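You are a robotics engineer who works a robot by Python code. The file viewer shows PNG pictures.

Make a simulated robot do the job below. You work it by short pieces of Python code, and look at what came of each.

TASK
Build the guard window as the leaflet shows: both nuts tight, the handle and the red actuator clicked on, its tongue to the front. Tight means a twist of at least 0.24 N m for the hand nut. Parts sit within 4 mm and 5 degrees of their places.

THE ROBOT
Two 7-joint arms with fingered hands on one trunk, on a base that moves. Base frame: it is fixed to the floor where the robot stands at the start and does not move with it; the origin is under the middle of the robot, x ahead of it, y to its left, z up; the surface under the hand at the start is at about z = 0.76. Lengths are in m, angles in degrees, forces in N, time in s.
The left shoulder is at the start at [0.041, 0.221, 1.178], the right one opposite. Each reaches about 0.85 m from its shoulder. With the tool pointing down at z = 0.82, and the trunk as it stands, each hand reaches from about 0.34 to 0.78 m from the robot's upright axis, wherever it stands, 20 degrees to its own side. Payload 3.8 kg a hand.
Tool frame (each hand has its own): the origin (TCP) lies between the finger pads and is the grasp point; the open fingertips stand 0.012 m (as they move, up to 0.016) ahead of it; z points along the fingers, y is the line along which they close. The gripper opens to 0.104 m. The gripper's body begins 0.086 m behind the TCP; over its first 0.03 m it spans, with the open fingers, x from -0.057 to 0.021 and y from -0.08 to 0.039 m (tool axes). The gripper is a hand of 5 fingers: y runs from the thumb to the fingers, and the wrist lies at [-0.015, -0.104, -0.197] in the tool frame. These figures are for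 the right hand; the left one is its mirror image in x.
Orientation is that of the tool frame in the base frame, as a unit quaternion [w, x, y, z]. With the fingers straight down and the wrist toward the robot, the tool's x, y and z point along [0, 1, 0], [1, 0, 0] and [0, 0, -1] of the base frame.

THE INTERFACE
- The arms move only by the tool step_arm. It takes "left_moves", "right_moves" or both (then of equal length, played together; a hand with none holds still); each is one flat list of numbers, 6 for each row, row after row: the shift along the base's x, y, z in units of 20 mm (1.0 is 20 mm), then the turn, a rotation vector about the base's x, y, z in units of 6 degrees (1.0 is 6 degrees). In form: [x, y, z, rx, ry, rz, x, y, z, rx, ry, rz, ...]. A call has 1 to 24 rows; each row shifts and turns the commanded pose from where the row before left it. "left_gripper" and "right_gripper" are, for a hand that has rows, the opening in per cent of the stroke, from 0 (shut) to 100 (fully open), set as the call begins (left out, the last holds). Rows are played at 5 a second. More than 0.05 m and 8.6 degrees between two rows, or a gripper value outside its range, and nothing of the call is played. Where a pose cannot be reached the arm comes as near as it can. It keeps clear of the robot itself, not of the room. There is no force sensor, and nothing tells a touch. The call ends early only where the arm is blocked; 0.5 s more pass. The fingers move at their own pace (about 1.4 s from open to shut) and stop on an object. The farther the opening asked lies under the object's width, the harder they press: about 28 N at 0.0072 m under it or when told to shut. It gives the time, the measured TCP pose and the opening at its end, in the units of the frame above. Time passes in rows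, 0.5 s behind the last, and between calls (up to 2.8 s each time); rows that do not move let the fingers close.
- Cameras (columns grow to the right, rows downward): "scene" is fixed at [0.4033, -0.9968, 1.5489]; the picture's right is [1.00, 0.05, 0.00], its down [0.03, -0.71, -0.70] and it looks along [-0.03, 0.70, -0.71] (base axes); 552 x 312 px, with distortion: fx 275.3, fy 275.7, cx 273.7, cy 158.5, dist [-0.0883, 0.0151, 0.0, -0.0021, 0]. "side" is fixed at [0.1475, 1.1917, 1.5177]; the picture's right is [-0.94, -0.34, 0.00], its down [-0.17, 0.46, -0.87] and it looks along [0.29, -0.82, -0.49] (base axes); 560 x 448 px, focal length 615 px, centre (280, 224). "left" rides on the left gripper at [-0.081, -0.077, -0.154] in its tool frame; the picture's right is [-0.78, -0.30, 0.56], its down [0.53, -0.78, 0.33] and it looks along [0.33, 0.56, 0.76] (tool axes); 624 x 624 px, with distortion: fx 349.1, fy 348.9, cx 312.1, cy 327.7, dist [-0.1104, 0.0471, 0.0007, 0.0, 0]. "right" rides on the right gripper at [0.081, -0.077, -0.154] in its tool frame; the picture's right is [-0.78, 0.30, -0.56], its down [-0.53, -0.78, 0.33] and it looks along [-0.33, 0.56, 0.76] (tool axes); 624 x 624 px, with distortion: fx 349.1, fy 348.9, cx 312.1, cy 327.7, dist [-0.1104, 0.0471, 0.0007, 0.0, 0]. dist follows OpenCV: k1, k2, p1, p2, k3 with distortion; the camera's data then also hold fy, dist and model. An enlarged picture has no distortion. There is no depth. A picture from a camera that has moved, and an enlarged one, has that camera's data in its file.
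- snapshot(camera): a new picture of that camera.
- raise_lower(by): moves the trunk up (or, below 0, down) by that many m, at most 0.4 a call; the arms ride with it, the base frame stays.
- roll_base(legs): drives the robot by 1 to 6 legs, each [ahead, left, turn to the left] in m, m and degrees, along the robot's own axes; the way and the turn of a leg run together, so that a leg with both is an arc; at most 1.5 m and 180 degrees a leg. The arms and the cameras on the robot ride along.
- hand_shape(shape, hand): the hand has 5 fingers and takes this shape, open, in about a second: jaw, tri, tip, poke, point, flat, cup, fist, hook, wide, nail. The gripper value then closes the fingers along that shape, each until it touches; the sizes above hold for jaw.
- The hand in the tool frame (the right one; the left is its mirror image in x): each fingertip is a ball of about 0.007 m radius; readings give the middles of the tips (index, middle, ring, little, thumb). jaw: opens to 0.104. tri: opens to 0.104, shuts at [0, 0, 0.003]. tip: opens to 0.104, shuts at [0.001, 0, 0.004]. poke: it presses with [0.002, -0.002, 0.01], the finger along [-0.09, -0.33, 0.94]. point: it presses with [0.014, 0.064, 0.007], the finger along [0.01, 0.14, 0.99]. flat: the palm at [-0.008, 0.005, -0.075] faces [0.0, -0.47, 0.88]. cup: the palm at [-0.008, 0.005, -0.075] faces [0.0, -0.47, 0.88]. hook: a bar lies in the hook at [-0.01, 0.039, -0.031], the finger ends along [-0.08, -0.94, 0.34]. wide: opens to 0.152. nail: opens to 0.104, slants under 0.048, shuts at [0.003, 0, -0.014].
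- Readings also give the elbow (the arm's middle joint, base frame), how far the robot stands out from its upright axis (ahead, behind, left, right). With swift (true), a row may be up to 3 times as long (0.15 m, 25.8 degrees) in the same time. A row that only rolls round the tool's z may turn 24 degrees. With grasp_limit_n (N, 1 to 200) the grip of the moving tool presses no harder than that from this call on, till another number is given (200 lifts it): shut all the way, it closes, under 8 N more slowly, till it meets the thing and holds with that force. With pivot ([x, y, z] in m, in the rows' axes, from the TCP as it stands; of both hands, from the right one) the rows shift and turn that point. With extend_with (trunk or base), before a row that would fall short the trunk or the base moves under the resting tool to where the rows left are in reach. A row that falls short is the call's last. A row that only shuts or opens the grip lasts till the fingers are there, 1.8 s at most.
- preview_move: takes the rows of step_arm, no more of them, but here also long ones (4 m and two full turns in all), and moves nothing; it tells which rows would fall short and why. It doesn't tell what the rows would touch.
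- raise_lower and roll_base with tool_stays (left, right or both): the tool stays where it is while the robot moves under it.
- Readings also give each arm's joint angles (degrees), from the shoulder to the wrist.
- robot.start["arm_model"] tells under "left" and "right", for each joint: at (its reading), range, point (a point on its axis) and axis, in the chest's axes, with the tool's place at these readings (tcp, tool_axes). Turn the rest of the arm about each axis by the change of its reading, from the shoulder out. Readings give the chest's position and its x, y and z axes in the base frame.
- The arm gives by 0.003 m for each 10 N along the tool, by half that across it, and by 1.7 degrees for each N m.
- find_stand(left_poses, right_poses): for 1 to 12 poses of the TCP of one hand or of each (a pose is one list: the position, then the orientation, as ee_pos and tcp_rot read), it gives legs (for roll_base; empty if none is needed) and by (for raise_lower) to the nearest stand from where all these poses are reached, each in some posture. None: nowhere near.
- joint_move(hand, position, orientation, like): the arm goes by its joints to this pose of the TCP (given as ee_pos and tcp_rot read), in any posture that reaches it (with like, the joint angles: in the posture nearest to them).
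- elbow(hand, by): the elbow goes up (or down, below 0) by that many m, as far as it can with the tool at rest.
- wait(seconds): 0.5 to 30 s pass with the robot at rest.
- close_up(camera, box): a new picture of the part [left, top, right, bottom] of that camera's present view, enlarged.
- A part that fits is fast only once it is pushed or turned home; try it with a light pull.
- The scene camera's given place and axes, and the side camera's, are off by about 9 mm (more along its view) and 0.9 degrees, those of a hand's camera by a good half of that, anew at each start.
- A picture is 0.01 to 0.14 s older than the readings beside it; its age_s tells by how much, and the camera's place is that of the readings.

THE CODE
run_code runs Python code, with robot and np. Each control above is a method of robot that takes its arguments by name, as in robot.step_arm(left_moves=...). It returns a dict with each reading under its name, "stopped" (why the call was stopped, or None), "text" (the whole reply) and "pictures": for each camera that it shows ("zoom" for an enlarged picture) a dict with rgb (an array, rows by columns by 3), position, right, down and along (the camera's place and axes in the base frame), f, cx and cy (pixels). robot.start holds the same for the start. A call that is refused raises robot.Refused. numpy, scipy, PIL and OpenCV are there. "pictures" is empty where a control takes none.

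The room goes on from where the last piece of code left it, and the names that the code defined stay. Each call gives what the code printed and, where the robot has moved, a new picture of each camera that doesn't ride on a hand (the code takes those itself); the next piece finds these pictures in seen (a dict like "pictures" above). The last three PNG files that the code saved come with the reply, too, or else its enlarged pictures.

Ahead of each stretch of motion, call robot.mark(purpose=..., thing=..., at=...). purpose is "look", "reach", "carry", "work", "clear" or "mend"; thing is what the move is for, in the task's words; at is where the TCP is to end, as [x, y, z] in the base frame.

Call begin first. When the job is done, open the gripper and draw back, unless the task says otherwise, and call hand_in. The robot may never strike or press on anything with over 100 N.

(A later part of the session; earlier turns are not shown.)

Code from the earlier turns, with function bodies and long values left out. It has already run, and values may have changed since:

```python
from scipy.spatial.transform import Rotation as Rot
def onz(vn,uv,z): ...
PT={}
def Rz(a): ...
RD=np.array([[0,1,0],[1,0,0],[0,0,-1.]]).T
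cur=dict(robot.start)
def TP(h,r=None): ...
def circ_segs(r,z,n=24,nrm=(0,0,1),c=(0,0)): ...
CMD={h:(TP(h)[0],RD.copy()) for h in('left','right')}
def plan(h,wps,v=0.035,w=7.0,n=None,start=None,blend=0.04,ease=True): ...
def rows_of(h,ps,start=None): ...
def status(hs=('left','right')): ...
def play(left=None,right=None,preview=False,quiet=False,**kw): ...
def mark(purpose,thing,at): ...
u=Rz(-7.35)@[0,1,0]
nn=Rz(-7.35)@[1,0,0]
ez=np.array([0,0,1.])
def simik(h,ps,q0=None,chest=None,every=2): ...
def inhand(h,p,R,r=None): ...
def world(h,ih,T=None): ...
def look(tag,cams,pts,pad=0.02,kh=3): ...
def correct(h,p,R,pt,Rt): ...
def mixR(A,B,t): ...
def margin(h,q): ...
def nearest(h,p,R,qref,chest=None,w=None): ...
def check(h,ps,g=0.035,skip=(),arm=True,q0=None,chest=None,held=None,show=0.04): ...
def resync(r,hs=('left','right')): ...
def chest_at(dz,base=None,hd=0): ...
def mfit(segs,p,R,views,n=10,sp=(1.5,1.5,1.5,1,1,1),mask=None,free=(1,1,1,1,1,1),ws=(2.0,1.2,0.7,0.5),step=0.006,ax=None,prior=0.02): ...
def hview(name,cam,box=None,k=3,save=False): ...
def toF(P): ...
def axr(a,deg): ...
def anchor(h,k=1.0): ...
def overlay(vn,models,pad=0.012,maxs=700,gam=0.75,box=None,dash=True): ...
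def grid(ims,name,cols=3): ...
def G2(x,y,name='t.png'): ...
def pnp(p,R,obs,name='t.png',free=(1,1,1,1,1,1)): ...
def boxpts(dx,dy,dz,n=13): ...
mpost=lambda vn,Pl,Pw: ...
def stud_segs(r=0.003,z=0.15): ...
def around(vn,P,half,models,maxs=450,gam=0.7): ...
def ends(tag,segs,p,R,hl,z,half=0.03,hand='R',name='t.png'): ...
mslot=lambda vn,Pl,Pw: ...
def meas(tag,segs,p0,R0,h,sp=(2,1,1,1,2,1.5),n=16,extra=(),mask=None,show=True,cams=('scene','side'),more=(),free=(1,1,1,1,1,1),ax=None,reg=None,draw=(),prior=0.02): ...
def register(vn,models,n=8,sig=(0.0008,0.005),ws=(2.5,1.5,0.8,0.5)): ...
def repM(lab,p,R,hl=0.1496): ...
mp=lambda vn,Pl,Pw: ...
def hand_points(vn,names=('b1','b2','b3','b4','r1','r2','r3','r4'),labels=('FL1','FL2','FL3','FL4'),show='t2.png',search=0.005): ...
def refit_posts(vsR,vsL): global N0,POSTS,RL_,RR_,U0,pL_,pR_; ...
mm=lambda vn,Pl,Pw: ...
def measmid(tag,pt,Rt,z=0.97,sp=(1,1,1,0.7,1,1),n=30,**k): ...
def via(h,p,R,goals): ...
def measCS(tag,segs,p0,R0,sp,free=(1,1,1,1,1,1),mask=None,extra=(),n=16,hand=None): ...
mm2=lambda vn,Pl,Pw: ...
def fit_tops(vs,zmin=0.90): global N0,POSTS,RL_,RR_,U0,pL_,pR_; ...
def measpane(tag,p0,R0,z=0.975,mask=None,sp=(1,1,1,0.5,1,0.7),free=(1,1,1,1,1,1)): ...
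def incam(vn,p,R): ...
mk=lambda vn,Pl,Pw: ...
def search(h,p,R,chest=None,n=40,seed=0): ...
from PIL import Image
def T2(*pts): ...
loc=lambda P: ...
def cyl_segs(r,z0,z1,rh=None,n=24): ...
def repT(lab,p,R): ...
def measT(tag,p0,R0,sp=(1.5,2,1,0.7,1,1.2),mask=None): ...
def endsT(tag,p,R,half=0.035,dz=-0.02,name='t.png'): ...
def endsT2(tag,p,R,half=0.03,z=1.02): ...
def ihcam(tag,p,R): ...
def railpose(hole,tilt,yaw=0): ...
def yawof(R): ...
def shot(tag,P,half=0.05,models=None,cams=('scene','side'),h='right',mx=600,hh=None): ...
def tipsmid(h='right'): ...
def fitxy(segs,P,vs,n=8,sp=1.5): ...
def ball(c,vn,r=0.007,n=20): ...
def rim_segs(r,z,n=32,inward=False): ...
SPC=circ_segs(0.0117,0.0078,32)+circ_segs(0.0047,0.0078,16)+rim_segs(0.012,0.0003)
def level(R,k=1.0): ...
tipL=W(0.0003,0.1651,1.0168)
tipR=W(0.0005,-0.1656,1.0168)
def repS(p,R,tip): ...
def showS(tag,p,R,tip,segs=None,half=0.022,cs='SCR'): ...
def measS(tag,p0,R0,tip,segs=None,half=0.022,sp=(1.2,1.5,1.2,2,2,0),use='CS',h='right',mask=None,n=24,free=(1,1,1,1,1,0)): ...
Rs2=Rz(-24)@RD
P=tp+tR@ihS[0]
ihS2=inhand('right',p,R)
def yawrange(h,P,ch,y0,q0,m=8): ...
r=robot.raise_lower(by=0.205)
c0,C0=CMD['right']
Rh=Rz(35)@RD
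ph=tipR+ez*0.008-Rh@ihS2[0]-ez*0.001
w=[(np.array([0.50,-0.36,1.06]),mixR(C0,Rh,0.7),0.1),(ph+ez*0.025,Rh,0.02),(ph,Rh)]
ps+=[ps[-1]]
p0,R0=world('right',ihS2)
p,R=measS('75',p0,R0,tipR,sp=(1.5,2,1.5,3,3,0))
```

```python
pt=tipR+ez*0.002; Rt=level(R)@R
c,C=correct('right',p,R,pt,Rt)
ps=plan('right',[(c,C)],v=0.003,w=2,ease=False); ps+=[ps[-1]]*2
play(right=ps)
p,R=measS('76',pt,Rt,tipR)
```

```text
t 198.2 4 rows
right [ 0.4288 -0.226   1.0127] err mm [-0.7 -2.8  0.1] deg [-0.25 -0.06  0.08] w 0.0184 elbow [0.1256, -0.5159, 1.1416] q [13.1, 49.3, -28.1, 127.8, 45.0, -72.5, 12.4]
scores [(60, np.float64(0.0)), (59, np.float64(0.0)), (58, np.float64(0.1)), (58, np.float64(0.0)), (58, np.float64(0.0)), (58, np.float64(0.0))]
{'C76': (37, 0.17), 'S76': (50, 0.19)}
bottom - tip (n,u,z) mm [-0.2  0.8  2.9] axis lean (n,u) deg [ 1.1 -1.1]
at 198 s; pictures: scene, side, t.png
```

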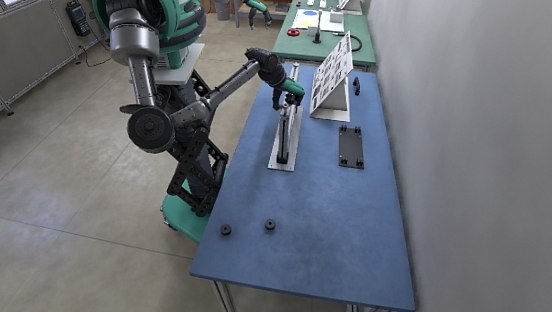

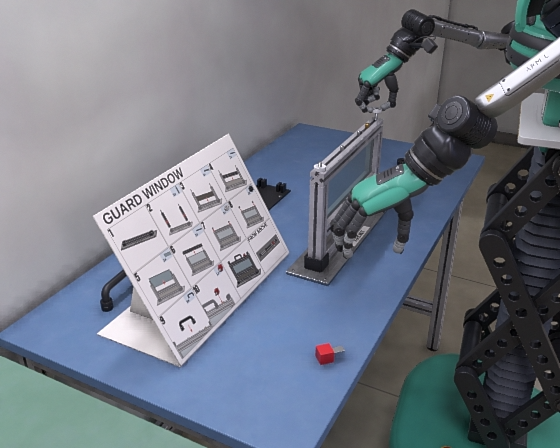

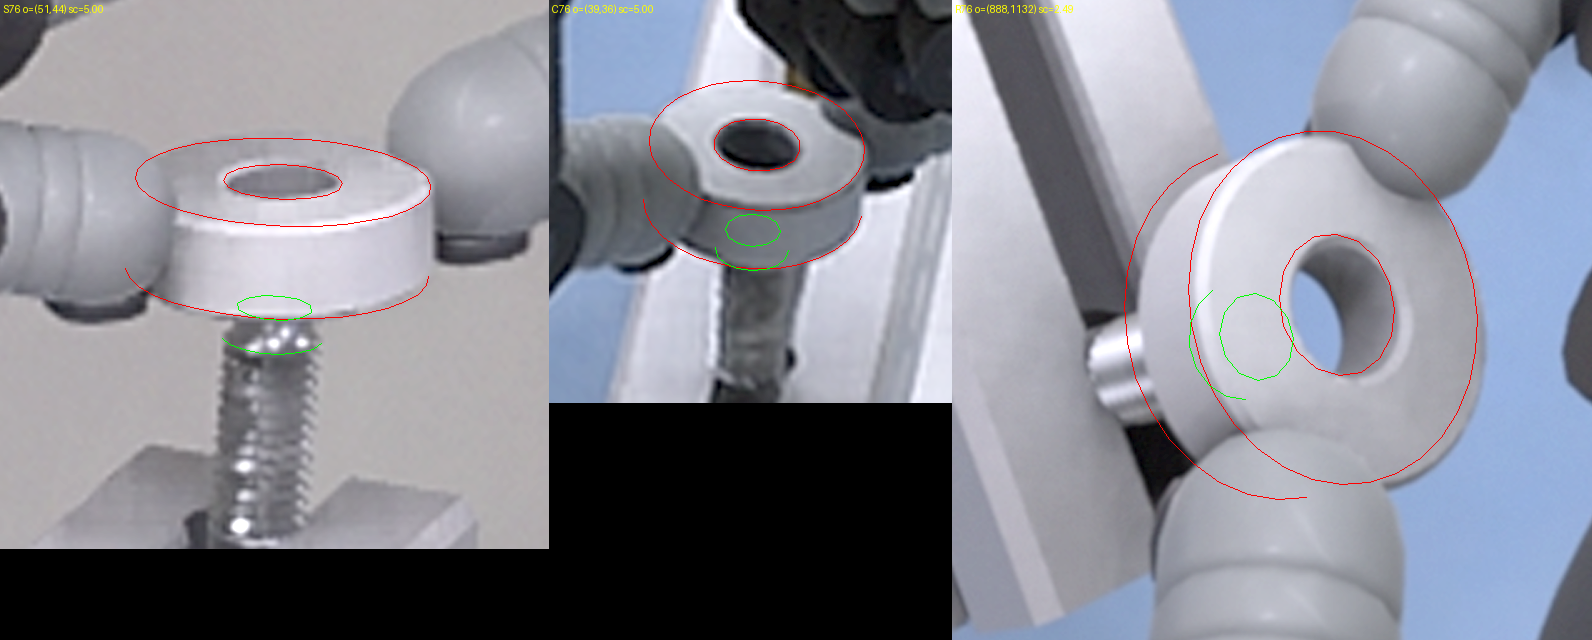

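```python
c0,C0=CMD['right']; d=-u*0.0004+nn*0.0001
play(right=[(c0+d+ez*z,C0) for z in (-0.001,-0.003,-0.005,-0.007,-0.007)])
p,R=measS('77',p+d+ez*(-0.0065),R,tipR)
```

```text
t 199.3 5 rows
right [ 0.428  -0.2273  1.0042] err mm [-1.5 -3.7 -1.4] deg [-0.25 -0.06  0.18] w 0.0184 elbow [0.1241, -0.5108, 1.1466] q [12.4, 49.4, -28.4, 127.2, 44.5, -71.3, 12.0]
scores [(59, np.float64(0.0)), (58, np.float64(0.2)), (58, np.float64(0.1)), (58, np.float64(0.4)), (58, np.float64(0.3)), (58, np.float64(0.1))]
{'C77': (40, 0.18), 'S77': (50, 0.2)}
bottom - tip (n,u,z) mm [ 0.3  0.3 -3.7] axis lean (n,u) deg [ 0.8 -0.4]
at 199 s; pictures: scene, side, t.png
```

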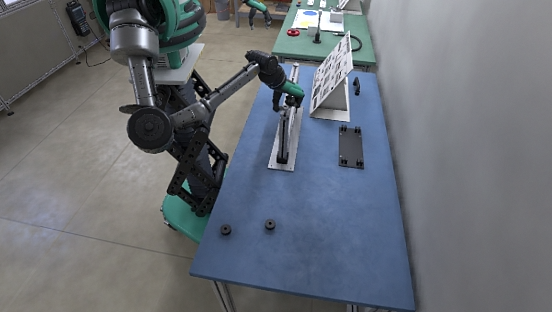

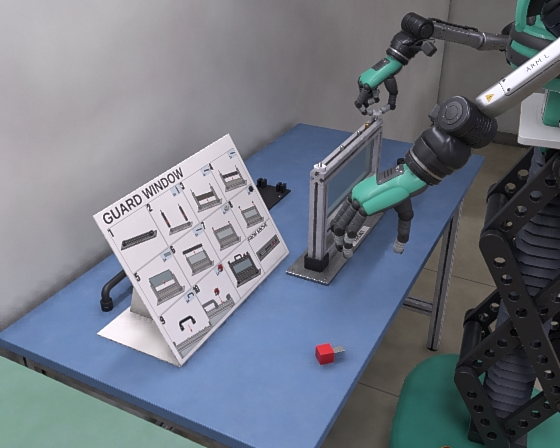

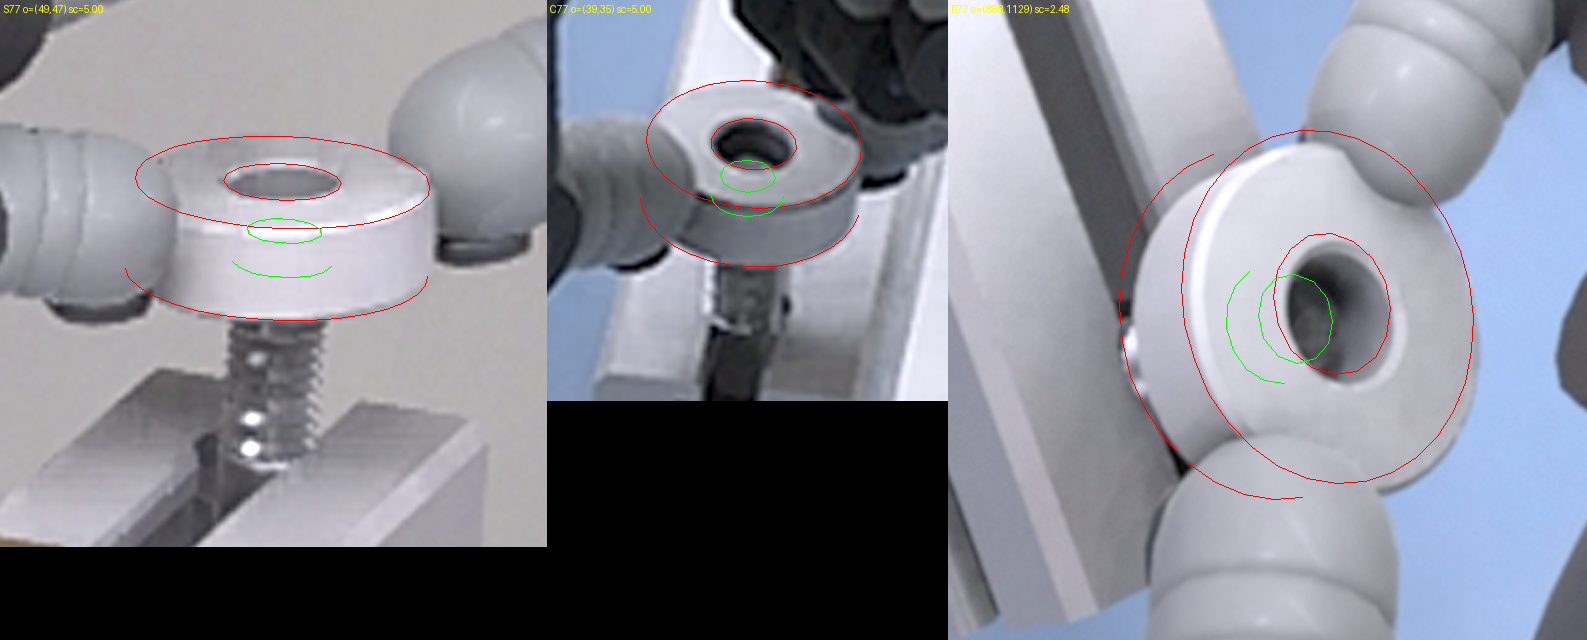

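```python
c0,C0=CMD['right']; d=-nn*0.0002-u*0.0002
play(right=[(c0+d+ez*z,C0) for z in (-0.002,-0.005,-0.008,-0.011,-0.0128)])
p,R=measS('78',p+ez*(-0.0125),R,tipR)
ims=[Image.open('t.png').resize((1000,400))]
n1=np.array([PT['n1'][0],PT['n1'][1],0.7607]); n2=np.array([PT['n2'][0],PT['n2'][1],0.7607])
va=look('79a',('scene','side'),[n1],0.04); vb=look('79b',('scene','side'),[n2],0.04)
grid([around(vn,P+ez*0.01,0.028,[([],P,np.eye(3))],maxs=480,gam=0.5) for P,vs in((n1,va),(n2,vb)) for vn in vs],'n.png',4)
```

```text
t 200.6 5 rows
right [ 0.4295 -0.2272  0.9916] err mm [ 0.2 -3.4 -1.2] deg [-0.31 -0.16  0.09] w 0.0184 elbow [0.1201, -0.5084, 1.1425] q [11.4, 49.1, -29.1, 126.2, 43.3, -69.7, 11.6]
scores [(62, np.float64(0.0)), (62, np.float64(0.0)), (60, np.float64(0.6)), (60, np.float64(0.7)), (60, np.float64(0.6)), (60, np.float64(0.6))]
{'C78': (34, 0.17), 'S78': (53, 0.19)}
bottom - tip (n,u,z) mm [ -0.6  -1.  -15.7] axis lean (n,u) deg [4.8 3.6]
Traceback (most recent call last):
  File "code151", line 8, in <module>
    grid([around(vn,P+ez*0.01,0.028,[([],P,np.eye(3))],maxs=480,gam=0.5) for P,vs in((n1,va),(n2,vb)) for vn in vs],'n.png',4)
          ~~~~~~^^^^^^^^^^^^^^^^^^^^^^^^^^^^^^^^^^^^^^^^^^^^^^^^^^^^^^^^
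  File "code61", line 10, in around
    return overlay(vn,models,box=[uv[0]-w,uv[1]-w,uv[0]+w,uv[1]+w],maxs=maxs,gam=gam)
  File "code59", line 16, in overlay
    im=_ov(vn,models,pad,maxs,gam,box,dash) if models else None
       ~~~^^^^^^^^^^^^^^^^^^^^^^^^^^^^^^^^^
  File "code14", line 81, in overlay
    lo=np.maximum(uv.min(0)-pd,0); hi=np.minimum(uv.max(0)+pd,[W,H])
                  ~~~~~~^^^
ValueError: zero-size array to reduction operation minimum which has no identity
at 201 s; pictures: scene, side, t.png
```

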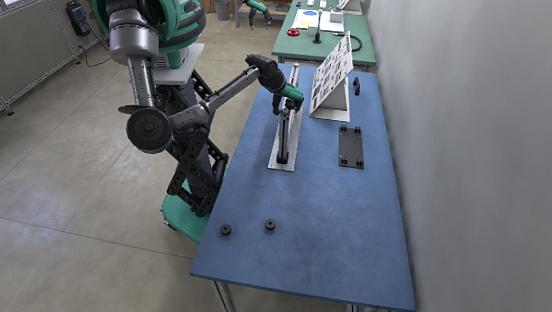

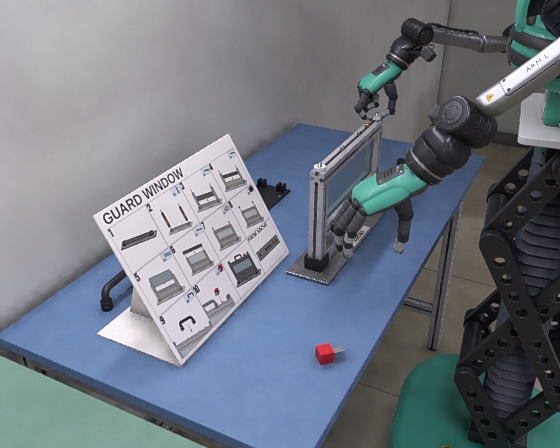

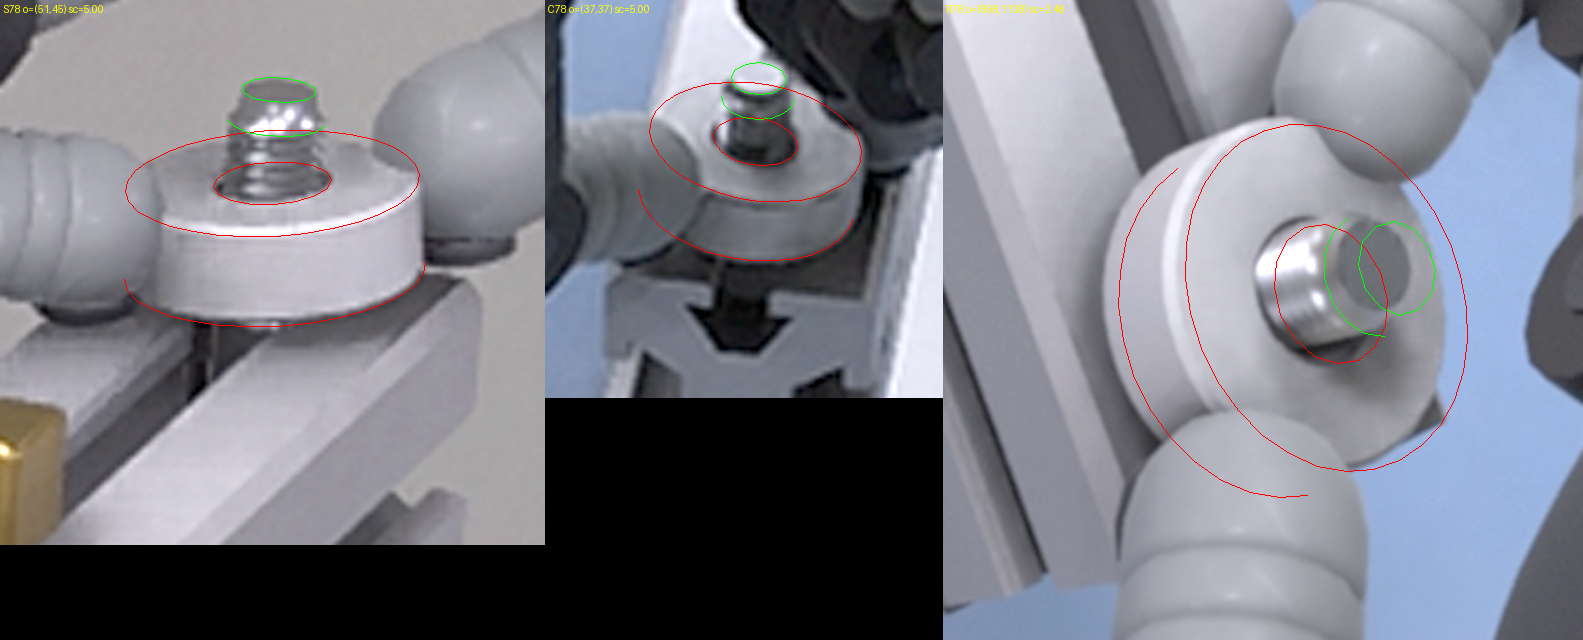

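```python
DOT=circ_segs(0.0003,0,4)
grid([around(vn,P+ez*0.01,0.028,[(DOT,P,np.eye(3))],maxs=480,gam=0.45) for P,vs in((n1,va),(n2,vb)) for vn in vs]+[around('R61',n1+ez*0.01,0.03,[(DOT,n1,np.eye(3))],maxs=480,gam=0.5)],'t.png',3)
```

```text
at 201 s; pictures: t.png
```

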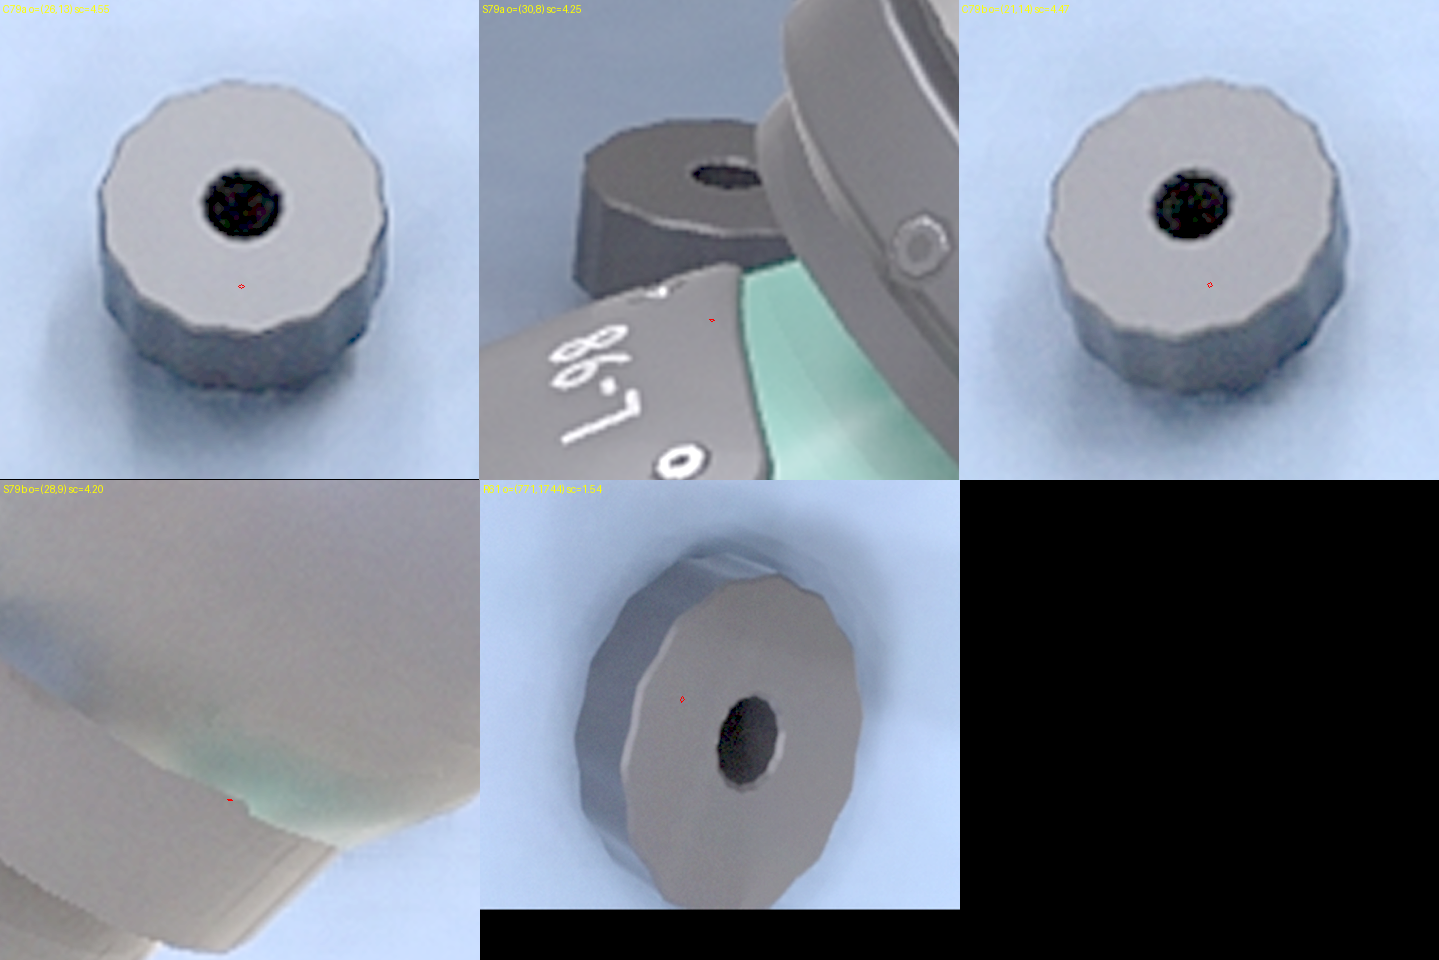

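```python
Pn=T2((243,204),(728,175)); Pn3=T2((243,204),(728,175),(749,742))
ztop=Pn[2]; n2t=onz(*G2(1191,205),ztop); print(n2t)
n1=np.array([Pn[0],Pn[1],0.7607]); n2=np.array([n2t[0],n2t[1],0.7607])
c0,C0=CMD['right']; Rn=Rz(35)@RD
mark('clear','spacer',c0+ez*0.05)
play(right=[(c0,C0),(c0+ez*0.001,C0),(c0+ez*0.006,C0),(c0+ez*0.02,C0)],right_gripper=33,quiet=True)
mark('reach','hand nut',np.array([n1[0],n1[1],0.776]))
g=np.array([n1[0],n1[1]+0.002,0.83])
ps=plan('right',[(c0+ez*0.05+np.array([0,-0.01,0]),C0,0.03),(np.array([0.40,-0.42,1.01]),Rn,0.1),(g,Rn)],v=0.04)
check('right',ps,g=0.034,show=0.05)
play(right=ps)
r=robot.hand_shape(shape='tri',hand='right'); resync(r,('right',)); status(['right']); print(cur['right_fingertips'])
NUT=circ_segs(0.0162,0.018,36)+circ_segs(0.0045,0.018,16)+rim_segs(0.0164,0.004,36)
vs=shot('80',n1+ez*0.03,models=[(NUT,n1,np.eye(3))],half=0.06)
```

```text
[ 0.3919 -0.5143  0.7791] {'C79a': [-0.1, 0.0], 'S79a': [-0.1, -0.0]}
[ 0.3916 -0.5137  0.779 ] {'C79a': [-0.7, -0.8], 'S79a': [0.3, 0.8], 'R61': [0.4, -0.3]}
[ 0.2532 -0.5407  0.7791]
clear: {'pane': (48, 0, 'hand0'), 'top': (12, 0, 'hand0'), 'studR': (19, 1, 'hand0')} | q_end [-22.  57.  -0.  87.  92. -41. -60.] min margin 14 err 0.0
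t 205.4 12 rows
right [ 0.3916 -0.5153  0.8293] err mm [-0.3 -3.  -0.7] deg [0.   0.   0.23] w 0.0343 elbow [0.0197, -0.5394, 1.1604] q [-21.6, 52.7, 3.5, 86.2, 89.1, -44.2, -60.6]
right [ 0.3913 -0.5151  0.8297] err mm [-0.3 -3.  -0.7] deg [-0.    0.    0.23] w 0.095 elbow [0.0179, -0.5366, 1.162] q [-21.8, 52.8, 3.6, 86.4, 88.9, -44.0, -60.4]
[[0.0072, 0.054, 0.004], [-0.0094, 0.0518, 0.0047], [-0.0247, -0.008, -0.0551], [-0.0364, -0.0079, -0.062], [0.0012, -0.0576, 0.0025]]
at 206 s; pictures: scene, side, t.png
```

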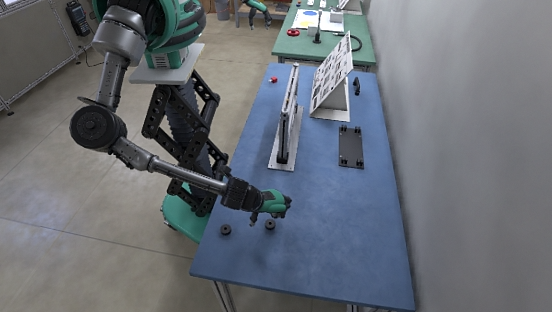

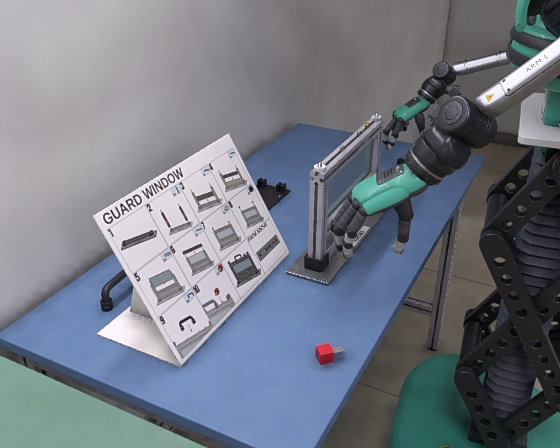

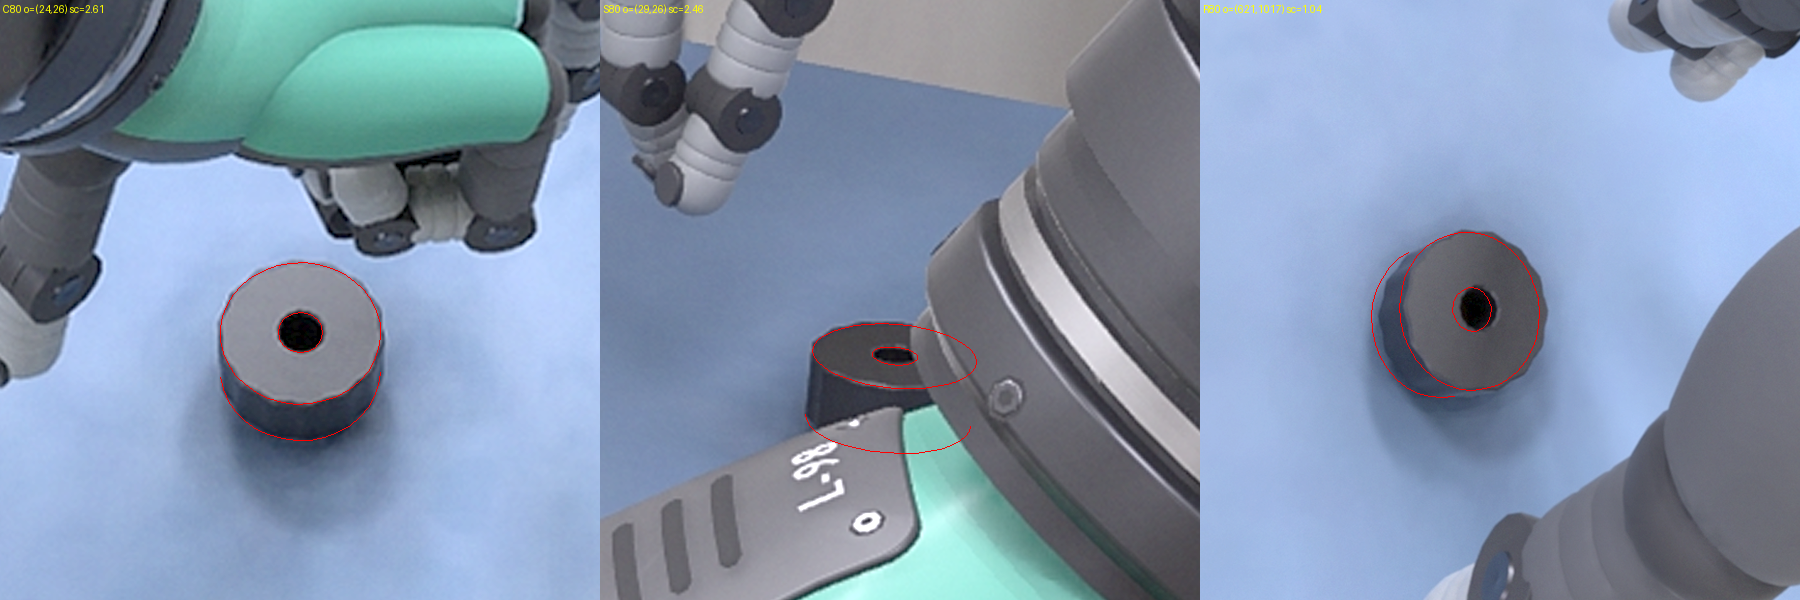

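```python
tp,tR=TP('right'); c0,C0=CMD['right']
tgt=n1-Rn@np.array([-0.001,-0.0015,0]); tgt[2]=0.7757
g=c0+(tgt-tp); g[1]-=0.0005
ps=plan('right',[(g,Rn)],v=0.014); ps+=[ps[-1]]
play(right=ps,right_gripper=47,grasp_limit_n=200)
print(cur['right_fingertips'])
vs=shot('81',n1+ez*0.012,models=[(NUT,n1,np.eye(3))],half=0.045)
```

```text
t 208.1 6 rows
right [ 0.3919 -0.514   0.7755] err mm [-1.  -3.8 -0.9] deg [-0.05 -0.1   0.23] w 0.0466 elbow [0.0365, -0.5105, 1.1316] q [-13.8, 46.2, -1.9, 75.1, 88.8, -43.4, -69.5]
[[0.0071, 0.0312, 0.0051], [-0.0087, 0.031, 0.0037], [-0.0243, -0.0069, -0.0549], [-0.0364, -0.0079, -0.062], [0.0003, -0.0313, 0.0032]]
at 208 s; pictures: scene, side, t.png
```

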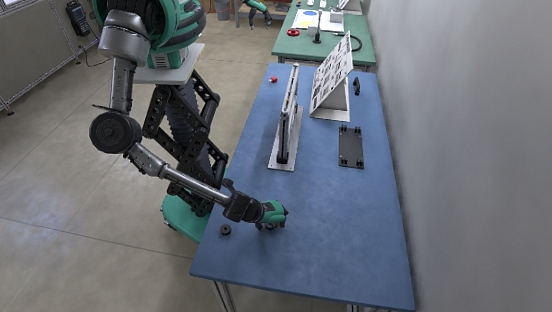

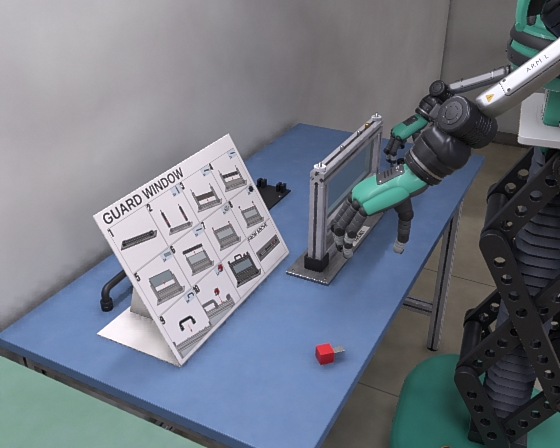

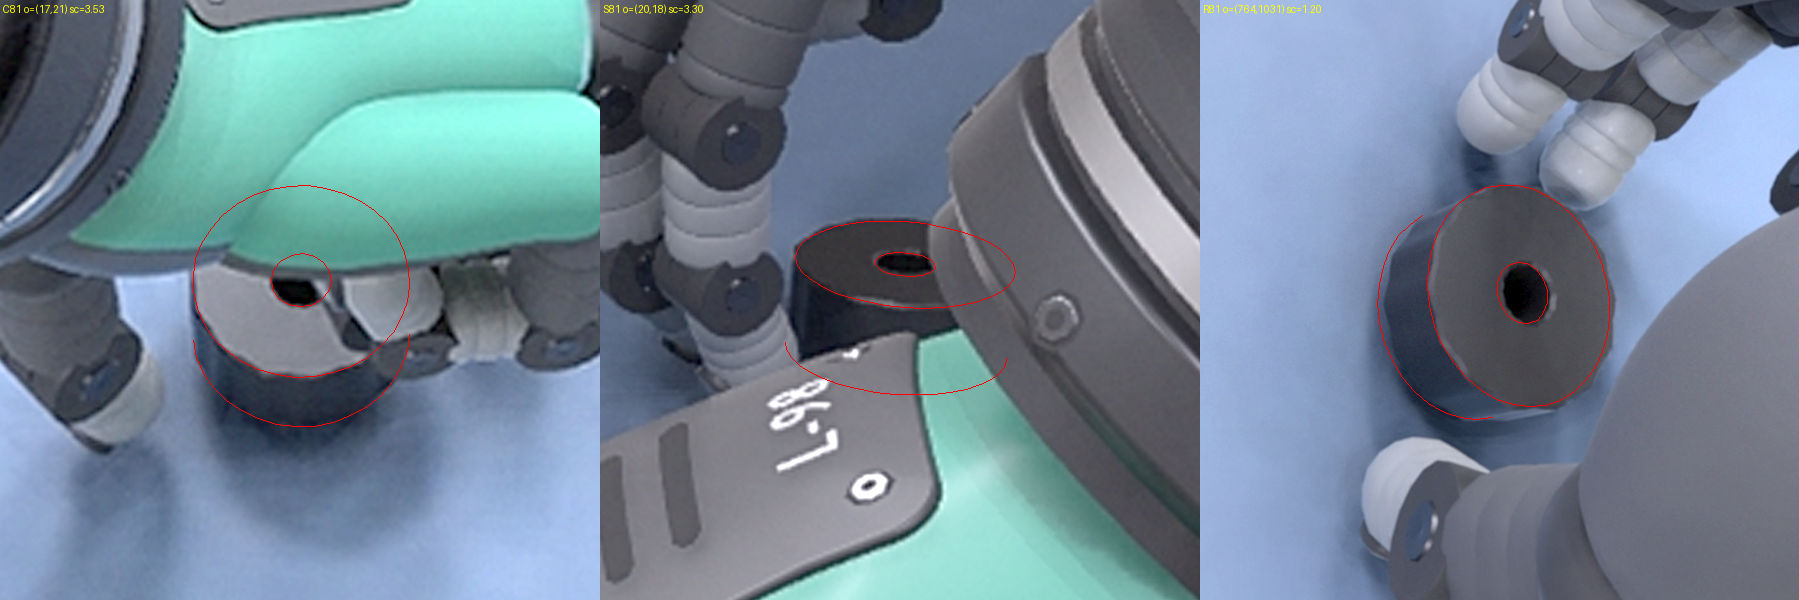

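```python
c0,C0=CMD['right']
play(right=[(c0,C0)],right_gripper=0); print(cur['right_fingertips'])
mark('carry','hand nut',tipR+ez*0.01)
play(right=[(c0+ez*z,C0) for z in (0.004,0.015,0.035,0.06)]); print(cur['right_fingertips'])
P=n1+ez*0.06
vs=look('82',('scene','side'),[P],0.05); hview('R82','right',[-30,-30,654,654],k=3)
p,R=mfit(NUT,P,np.eye(3),['R82','S82','C82'],sp=(1.5,1.5,1.5,3,3,0),free=(1,1,1,1,1,0),n=24,step=0.002); ihN=inhand('right',p,R); print(ihN[0],R[:,2])
showS('82',p+ez*0.0,R,tipR,segs=NUT,half=0.035)
```

```text
t 209.4 1 rows
right [ 0.3918 -0.5142  0.7755] err mm [-1.1 -4.  -0.9] deg [-0.15 -0.05  0.23] w 0.0258 elbow [0.0365, -0.5105, 1.1316] q [-13.8, 46.2, -1.9, 75.1, 88.8, -43.4, -69.4]
[[0.0079, 0.0161, 0.0039], [-0.0084, 0.018, 0.0035], [-0.0249, -0.0068, -0.0558], [-0.0364, -0.0084, -0.0618], [0.0, -0.0242, 0.0035]]
t 210.7 4 rows
right [ 0.3903 -0.5123  0.8348] err mm [-2.6 -2.1 -1.6] deg [-0.21 -0.15  0.08] w 0.0224 elbow [0.0208, -0.5389, 1.1686] q [-23.1, 54.3, 3.8, 88.2, 89.3, -43.3, -58.9]
[[0.0078, 0.0151, 0.0043], [-0.0102, 0.0181, 0.004], [-0.0255, -0.0055, -0.0653], [-0.0374, -0.0056, -0.0706], [0.0007, -0.0232, 0.0031]]
scores [(68, np.float64(0.0)), (67, np.float64(0.5)), (45, np.float64(2.2)), (39, np.float64(2.0)), (35, np.float64(4.7)), (32, np.float64(3.4))]
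{'R82': (39, 0.15), 'C82': (41, 0.16)}
[-0.0017 -0.0038  0.0139] [ 0.0363 -0.0534  0.9979]
at 211 s; pictures: scene, side, t.png
```

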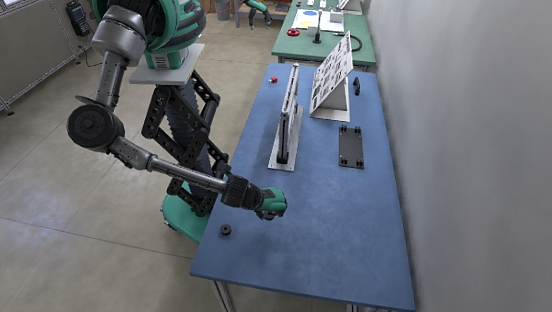

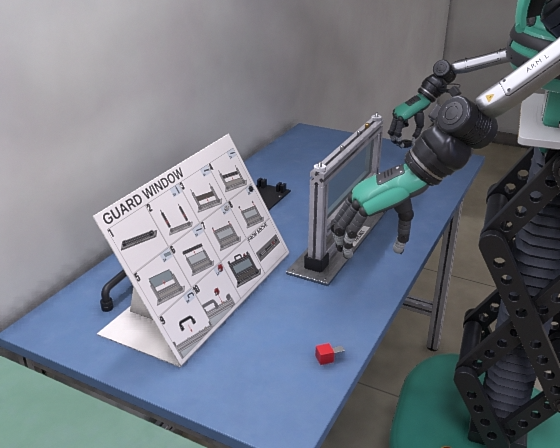

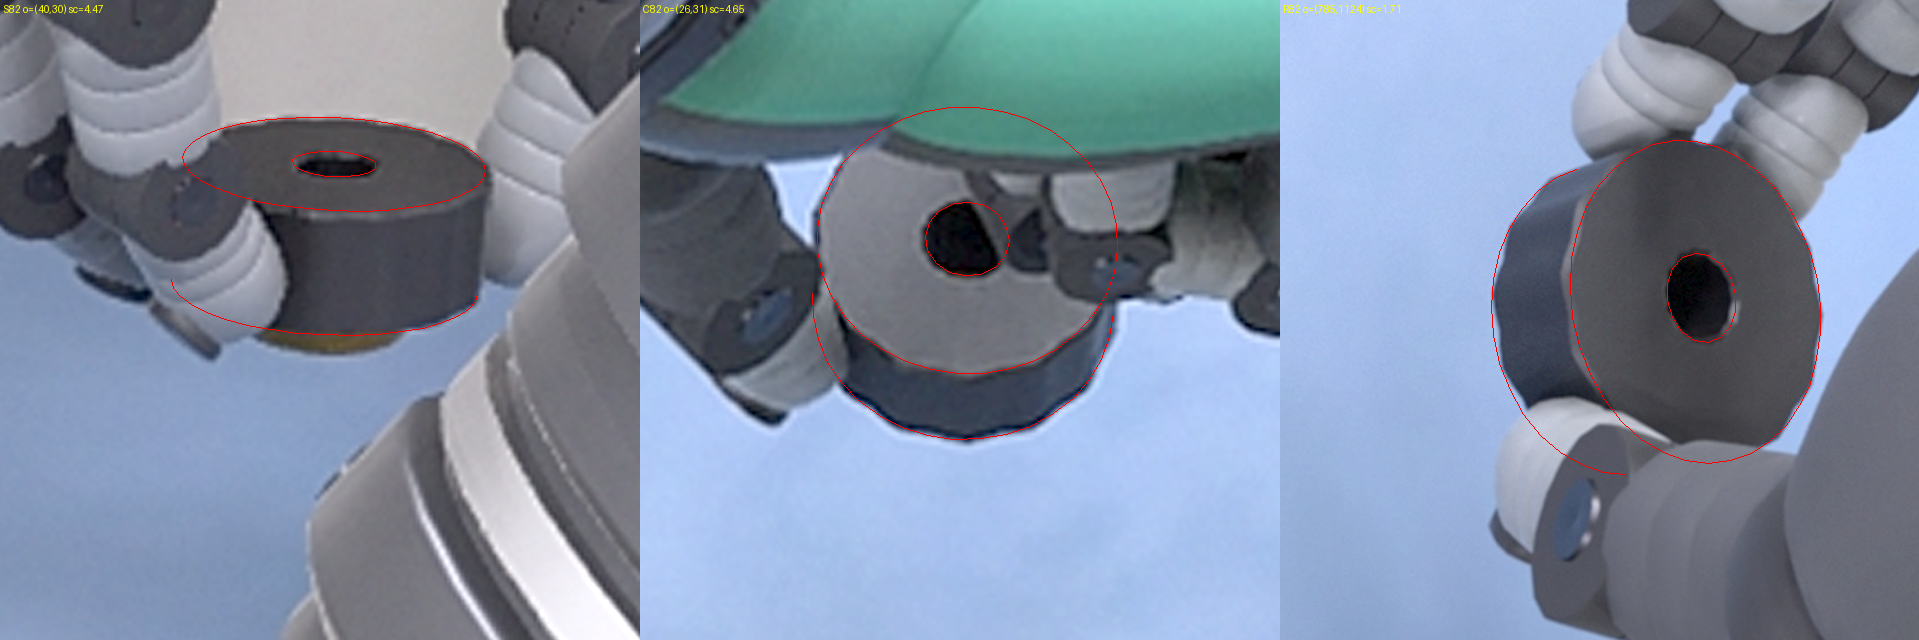

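```python
c0,C0=CMD['right']
Y0=190
Rh=Rz(Y0)@RD
ph=tipR+ez*0.010-Rh@ihN[0]+np.array([0,0.001,0])
w=[(np.array([0.40,-0.46,1.0]),Rz(80)@RD,0.1),(np.array([0.42,-0.30,1.085]),Rz(150)@RD,0.08),(ph+ez*0.025,Rh,0.02),(ph,Rh)]
ps=plan('right',w,v=0.035,w=7.8,n=23); ps+=[ps[-1]]
print(max(np.degrees(Rot.from_matrix(b[1]@a[1].T).magnitude()) for a,b in zip(ps[:-1],ps[1:])),max(np.linalg.norm(b[0]-a[0]) for a,b in zip(ps[:-1],ps[1:])))
q=check('right',ps,g=0.033,show=0.06,held=np.array([ihN[0]]))
turn=[(tipR-ez*0.004-Rz(y)@RD@ihN[0],Rz(y)@RD) for y in np.arange(Y0,-31,-20)]
simik('right',turn,q0=q,every=1)
rows=rows_of('right',ps[1::2]+turn)
print(robot.preview_move(right_moves=rows)['text'])
```

```text
7.281466109840495 0.027712939339587805
clear: {'pane': (52, 22, 'held'), 'top': (18, 22, 'held'), 'postR': (58, 22, 'held'), 'studR': (8, 22, 'held')} | q_end [  73.   34.  -82.   88.  102. -114. -131.] min margin 0 err 0.0
0 [ 0.422 -0.226  1.027] [  72.   34.  -83.   87.  101. -113. -132.] err 0.0 elbow [ 0.304 -0.438  1.254] wrist [ 0.522 -0.194  1.224]
1 [ 0.421 -0.225  1.027] [  69.   38.  -79.   88.  106. -106. -117.] err 0.0 elbow [ 0.291 -0.457  1.249] wrist [ 0.527 -0.228  1.224]
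2 [ 0.421 -0.224  1.027] [  67.   43.  -76.   91.  109.  -96. -103.] err 0.0 elbow [ 0.272 -0.48   1.247] wrist [ 0.519 -0.263  1.224]
3 [ 0.421 -0.222  1.027] [ 64.  50. -74.  97. 110. -85. -87.] err 0.0 elbow [ 0.249 -0.505  1.247] wrist [ 0.5   -0.293  1.224]
4 [ 0.422 -0.221  1.027] [ 61.  56. -73. 104. 108. -72. -71.] err 0.0 elbow [ 0.223 -0.528  1.252] wrist [ 0.472 -0.314  1.224]
5 [ 0.424 -0.22   1.027] [ 60.  63. -73. 112. 101. -59. -51.] err 0.0 elbow [ 0.198 -0.547  1.26 ] wrist [ 0.439 -0.325  1.224]
6 [ 0.425 -0.22   1.027] [ 59.  67. -75. 120.  88. -49. -25.] err 0.0 elbow [ 0.179 -0.56   1.269] wrist [ 0.403 -0.323  1.224]
7 [ 0.426 -0.22   1.027] [ 58.  70. -76. 127.  66. -46.   9.] err 0.0 elbow [ 0.169 -0.565  1.272] wrist [ 0.371 -0.31   1.224]
8 [ 0.428 -0.221  1.027] [ 56.  69. -75. 132.  45. -55.  41.] err 0.0 elbow [ 0.17  -0.562  1.264] wrist [ 0.345 -0.286  1.224]
9 [ 0.429 -0.222  1.027] [ 53.  64. -75. 134.  33. -70.  65.] err 0.0 elbow [ 0.185 -0.55   1.247] wrist [ 0.328 -0.255  1.224]
10 [ 0.429 -0.223  1.027] [ 52.  56. -74. 134.  27. -88.  84.] err 0.0 elbow [ 0.208 -0.528  1.226] wrist [ 0.324 -0.22   1.224]
11 [ 0.429 -0.225  1.027] [  51.   48.  -73.  130.   25. -105.  100.] err 0.0 elbow [ 0.231 -0.498  1.204] wrist [ 0.332 -0.185  1.224]
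every row is in reach
right fingertips at the last pose, as now bent (base frame): [[0.446, -0.229, 1.021], [0.439, -0.245, 1.022], [0.411, -0.246, 1.091], [0.405, -0.257, 1.097], [0.409, -0.215, 1.023]]
at 211 s; pictures: scene, side
```

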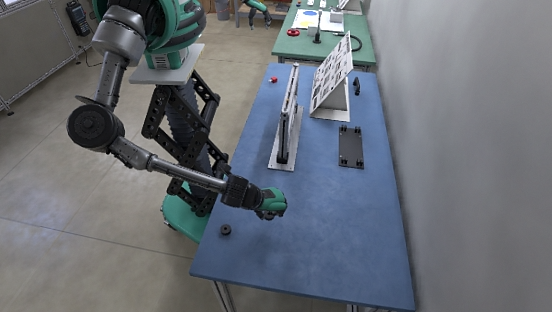

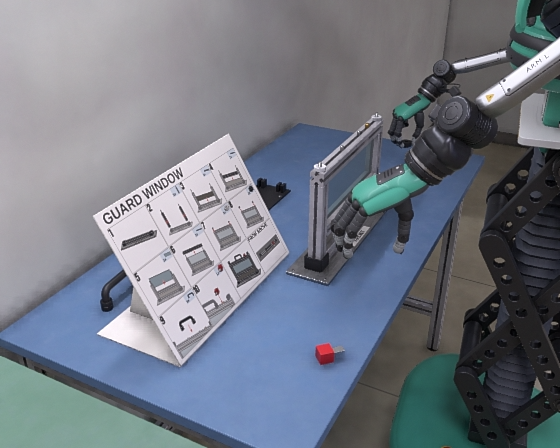

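```python
play(right=ps)
NUT=circ_segs(0.0162,0.0184,36)+circ_segs(0.0045,0.0184,16)+rim_segs(0.0164,0.004,36)+rim_segs(0.008,0.0,20)
p0,R0=world('right',(ihN[0],Rh.T))
p,R=measS('83',p0,np.eye(3),tipR,segs=NUT,half=0.03,sp=(1.5,2,1.5,3,3,0))
```

```text
t 216.0 24 rows
right [ 0.42   -0.2286  1.0395] err mm [-1.8 -3.1 -1.2] deg [-0.01  0.16 -0.1 ] w 0.021 elbow [0.3076, -0.4432, 1.2748] q [76.8, 34.8, -87.5, 88.7, 105.7, -110.6, -132.1]
scores [(79, np.float64(0.0)), (79, np.float64(0.0)), (78, np.float64(0.4)), (78, np.float64(0.5)), (78, np.float64(0.4)), (78, np.float64(0.5))]
{'C83': (58, 0.16), 'S83': (56, 0.23)}
bottom - tip (n,u,z) mm [-4.9 -1.8  8.9] axis lean (n,u) deg [0.  1.1]
at 216 s; pictures: scene, side, t.png
```

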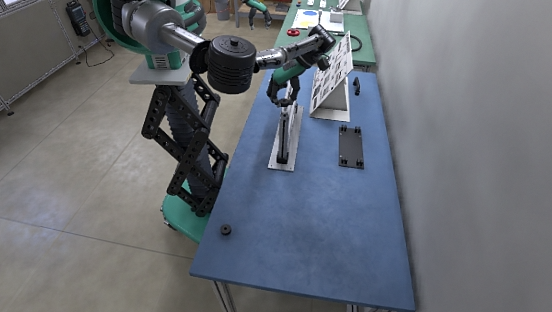

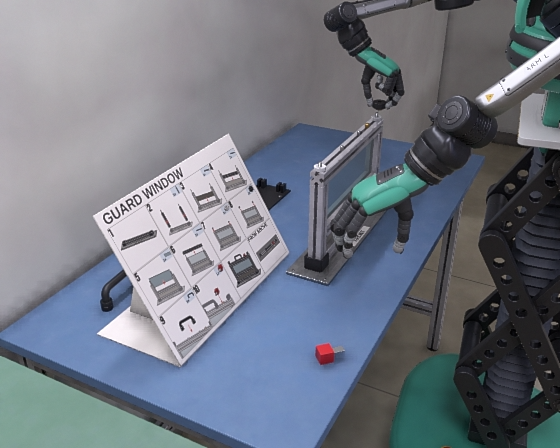

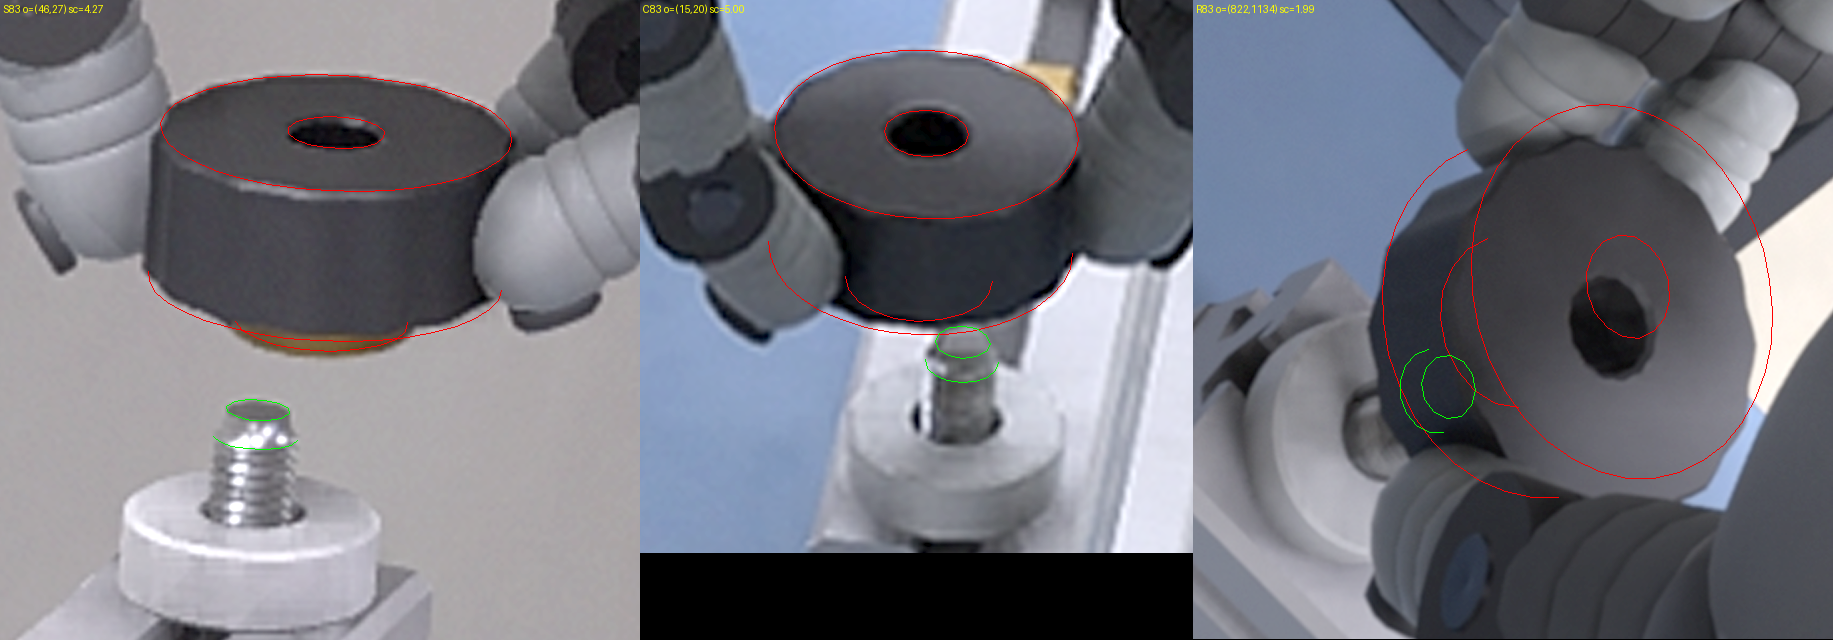

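```python
NUT=circ_segs(0.0162,0.0184,36)+circ_segs(0.0045,0.0184,16)+rim_segs(0.0164,0.0048,36)+rim_segs(0.0085,0.0,20)
p,R=mfit(NUT,p,R,['C83','S83'],sp=(0.7,1,0.7,1,1,0),free=(1,1,1,1,1,0),n=12,step=0.002); repS(p,R,tipR)
pr,Rr=mfit(NUT,p+[0.003,0,0],R,['R83'],sp=(1.5,1.5,0,0,0,0),free=(1,1,0,0,0,0),n=16,step=0.002); print('in hand by its camera',inhand('right',pr,Rr)[0],cur['right_fingertips'])
pt=tipR+ez*0.002; Rt=level(R,0.5)@R
c,C=correct('right',p,R,pt,Rt)
ps=plan('right',[(c,C)],v=0.004,w=2,ease=False); ps+=[ps[-1]]*2
play(right=ps)
p,R=measS('84',pt,Rt,tipR,segs=NUT,half=0.03)
```

```text
scores [(81, np.float64(0.0)), (81, np.float64(0.0)), (81, np.float64(0.0)), (81, np.float64(0.0)), (81, np.float64(0.0)), (80, np.float64(0.0))]
{'C83': (58, 0.09), 'S83': (58, 0.15)}
bottom - tip (n,u,z) mm [-4.7 -1.8  8.8] axis lean (n,u) deg [-0.3  1.3]
scores [(41, np.float64(0.0)), (41, np.float64(0.0)), (41, np.float64(0.0)), (41, np.float64(0.0)), (41, np.float64(0.0)), (41, np.float64(0.0))]
{'R83': (34, 0.19)}
in hand by its camera [-0.0027 -0.0052  0.0139] [[0.008, 0.0159, 0.0039], [-0.0079, 0.0184, 0.0038], [-0.0261, -0.006, -0.0659], [-0.0374, -0.0056, -0.0706], [0.0007, -0.0232, 0.0031]]
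t 217.1 5 rows
right [ 0.4243 -0.2286  1.0329] err mm [-2.4 -4.2 -0.9] deg [-0.17 -0.01 -0.18] w 0.021 elbow [0.3114, -0.4405, 1.2866] q [80.2, 34.2, -93.0, 87.0, 108.2, -107.4, -134.3]
scores [(84, np.float64(0.0)), (84, np.float64(0.0)), (84, np.float64(0.0)), (84, np.float64(0.0)), (84, np.float64(0.0)), (84, np.float64(0.0))]
{'C84': (58, 0.09), 'S84': (61, 0.11)}
bottom - tip (n,u,z) mm [ 0.1 -0.6  1.7] axis lean (n,u) deg [-0.6  1. ]
at 217 s; pictures: scene, side, t.png
```

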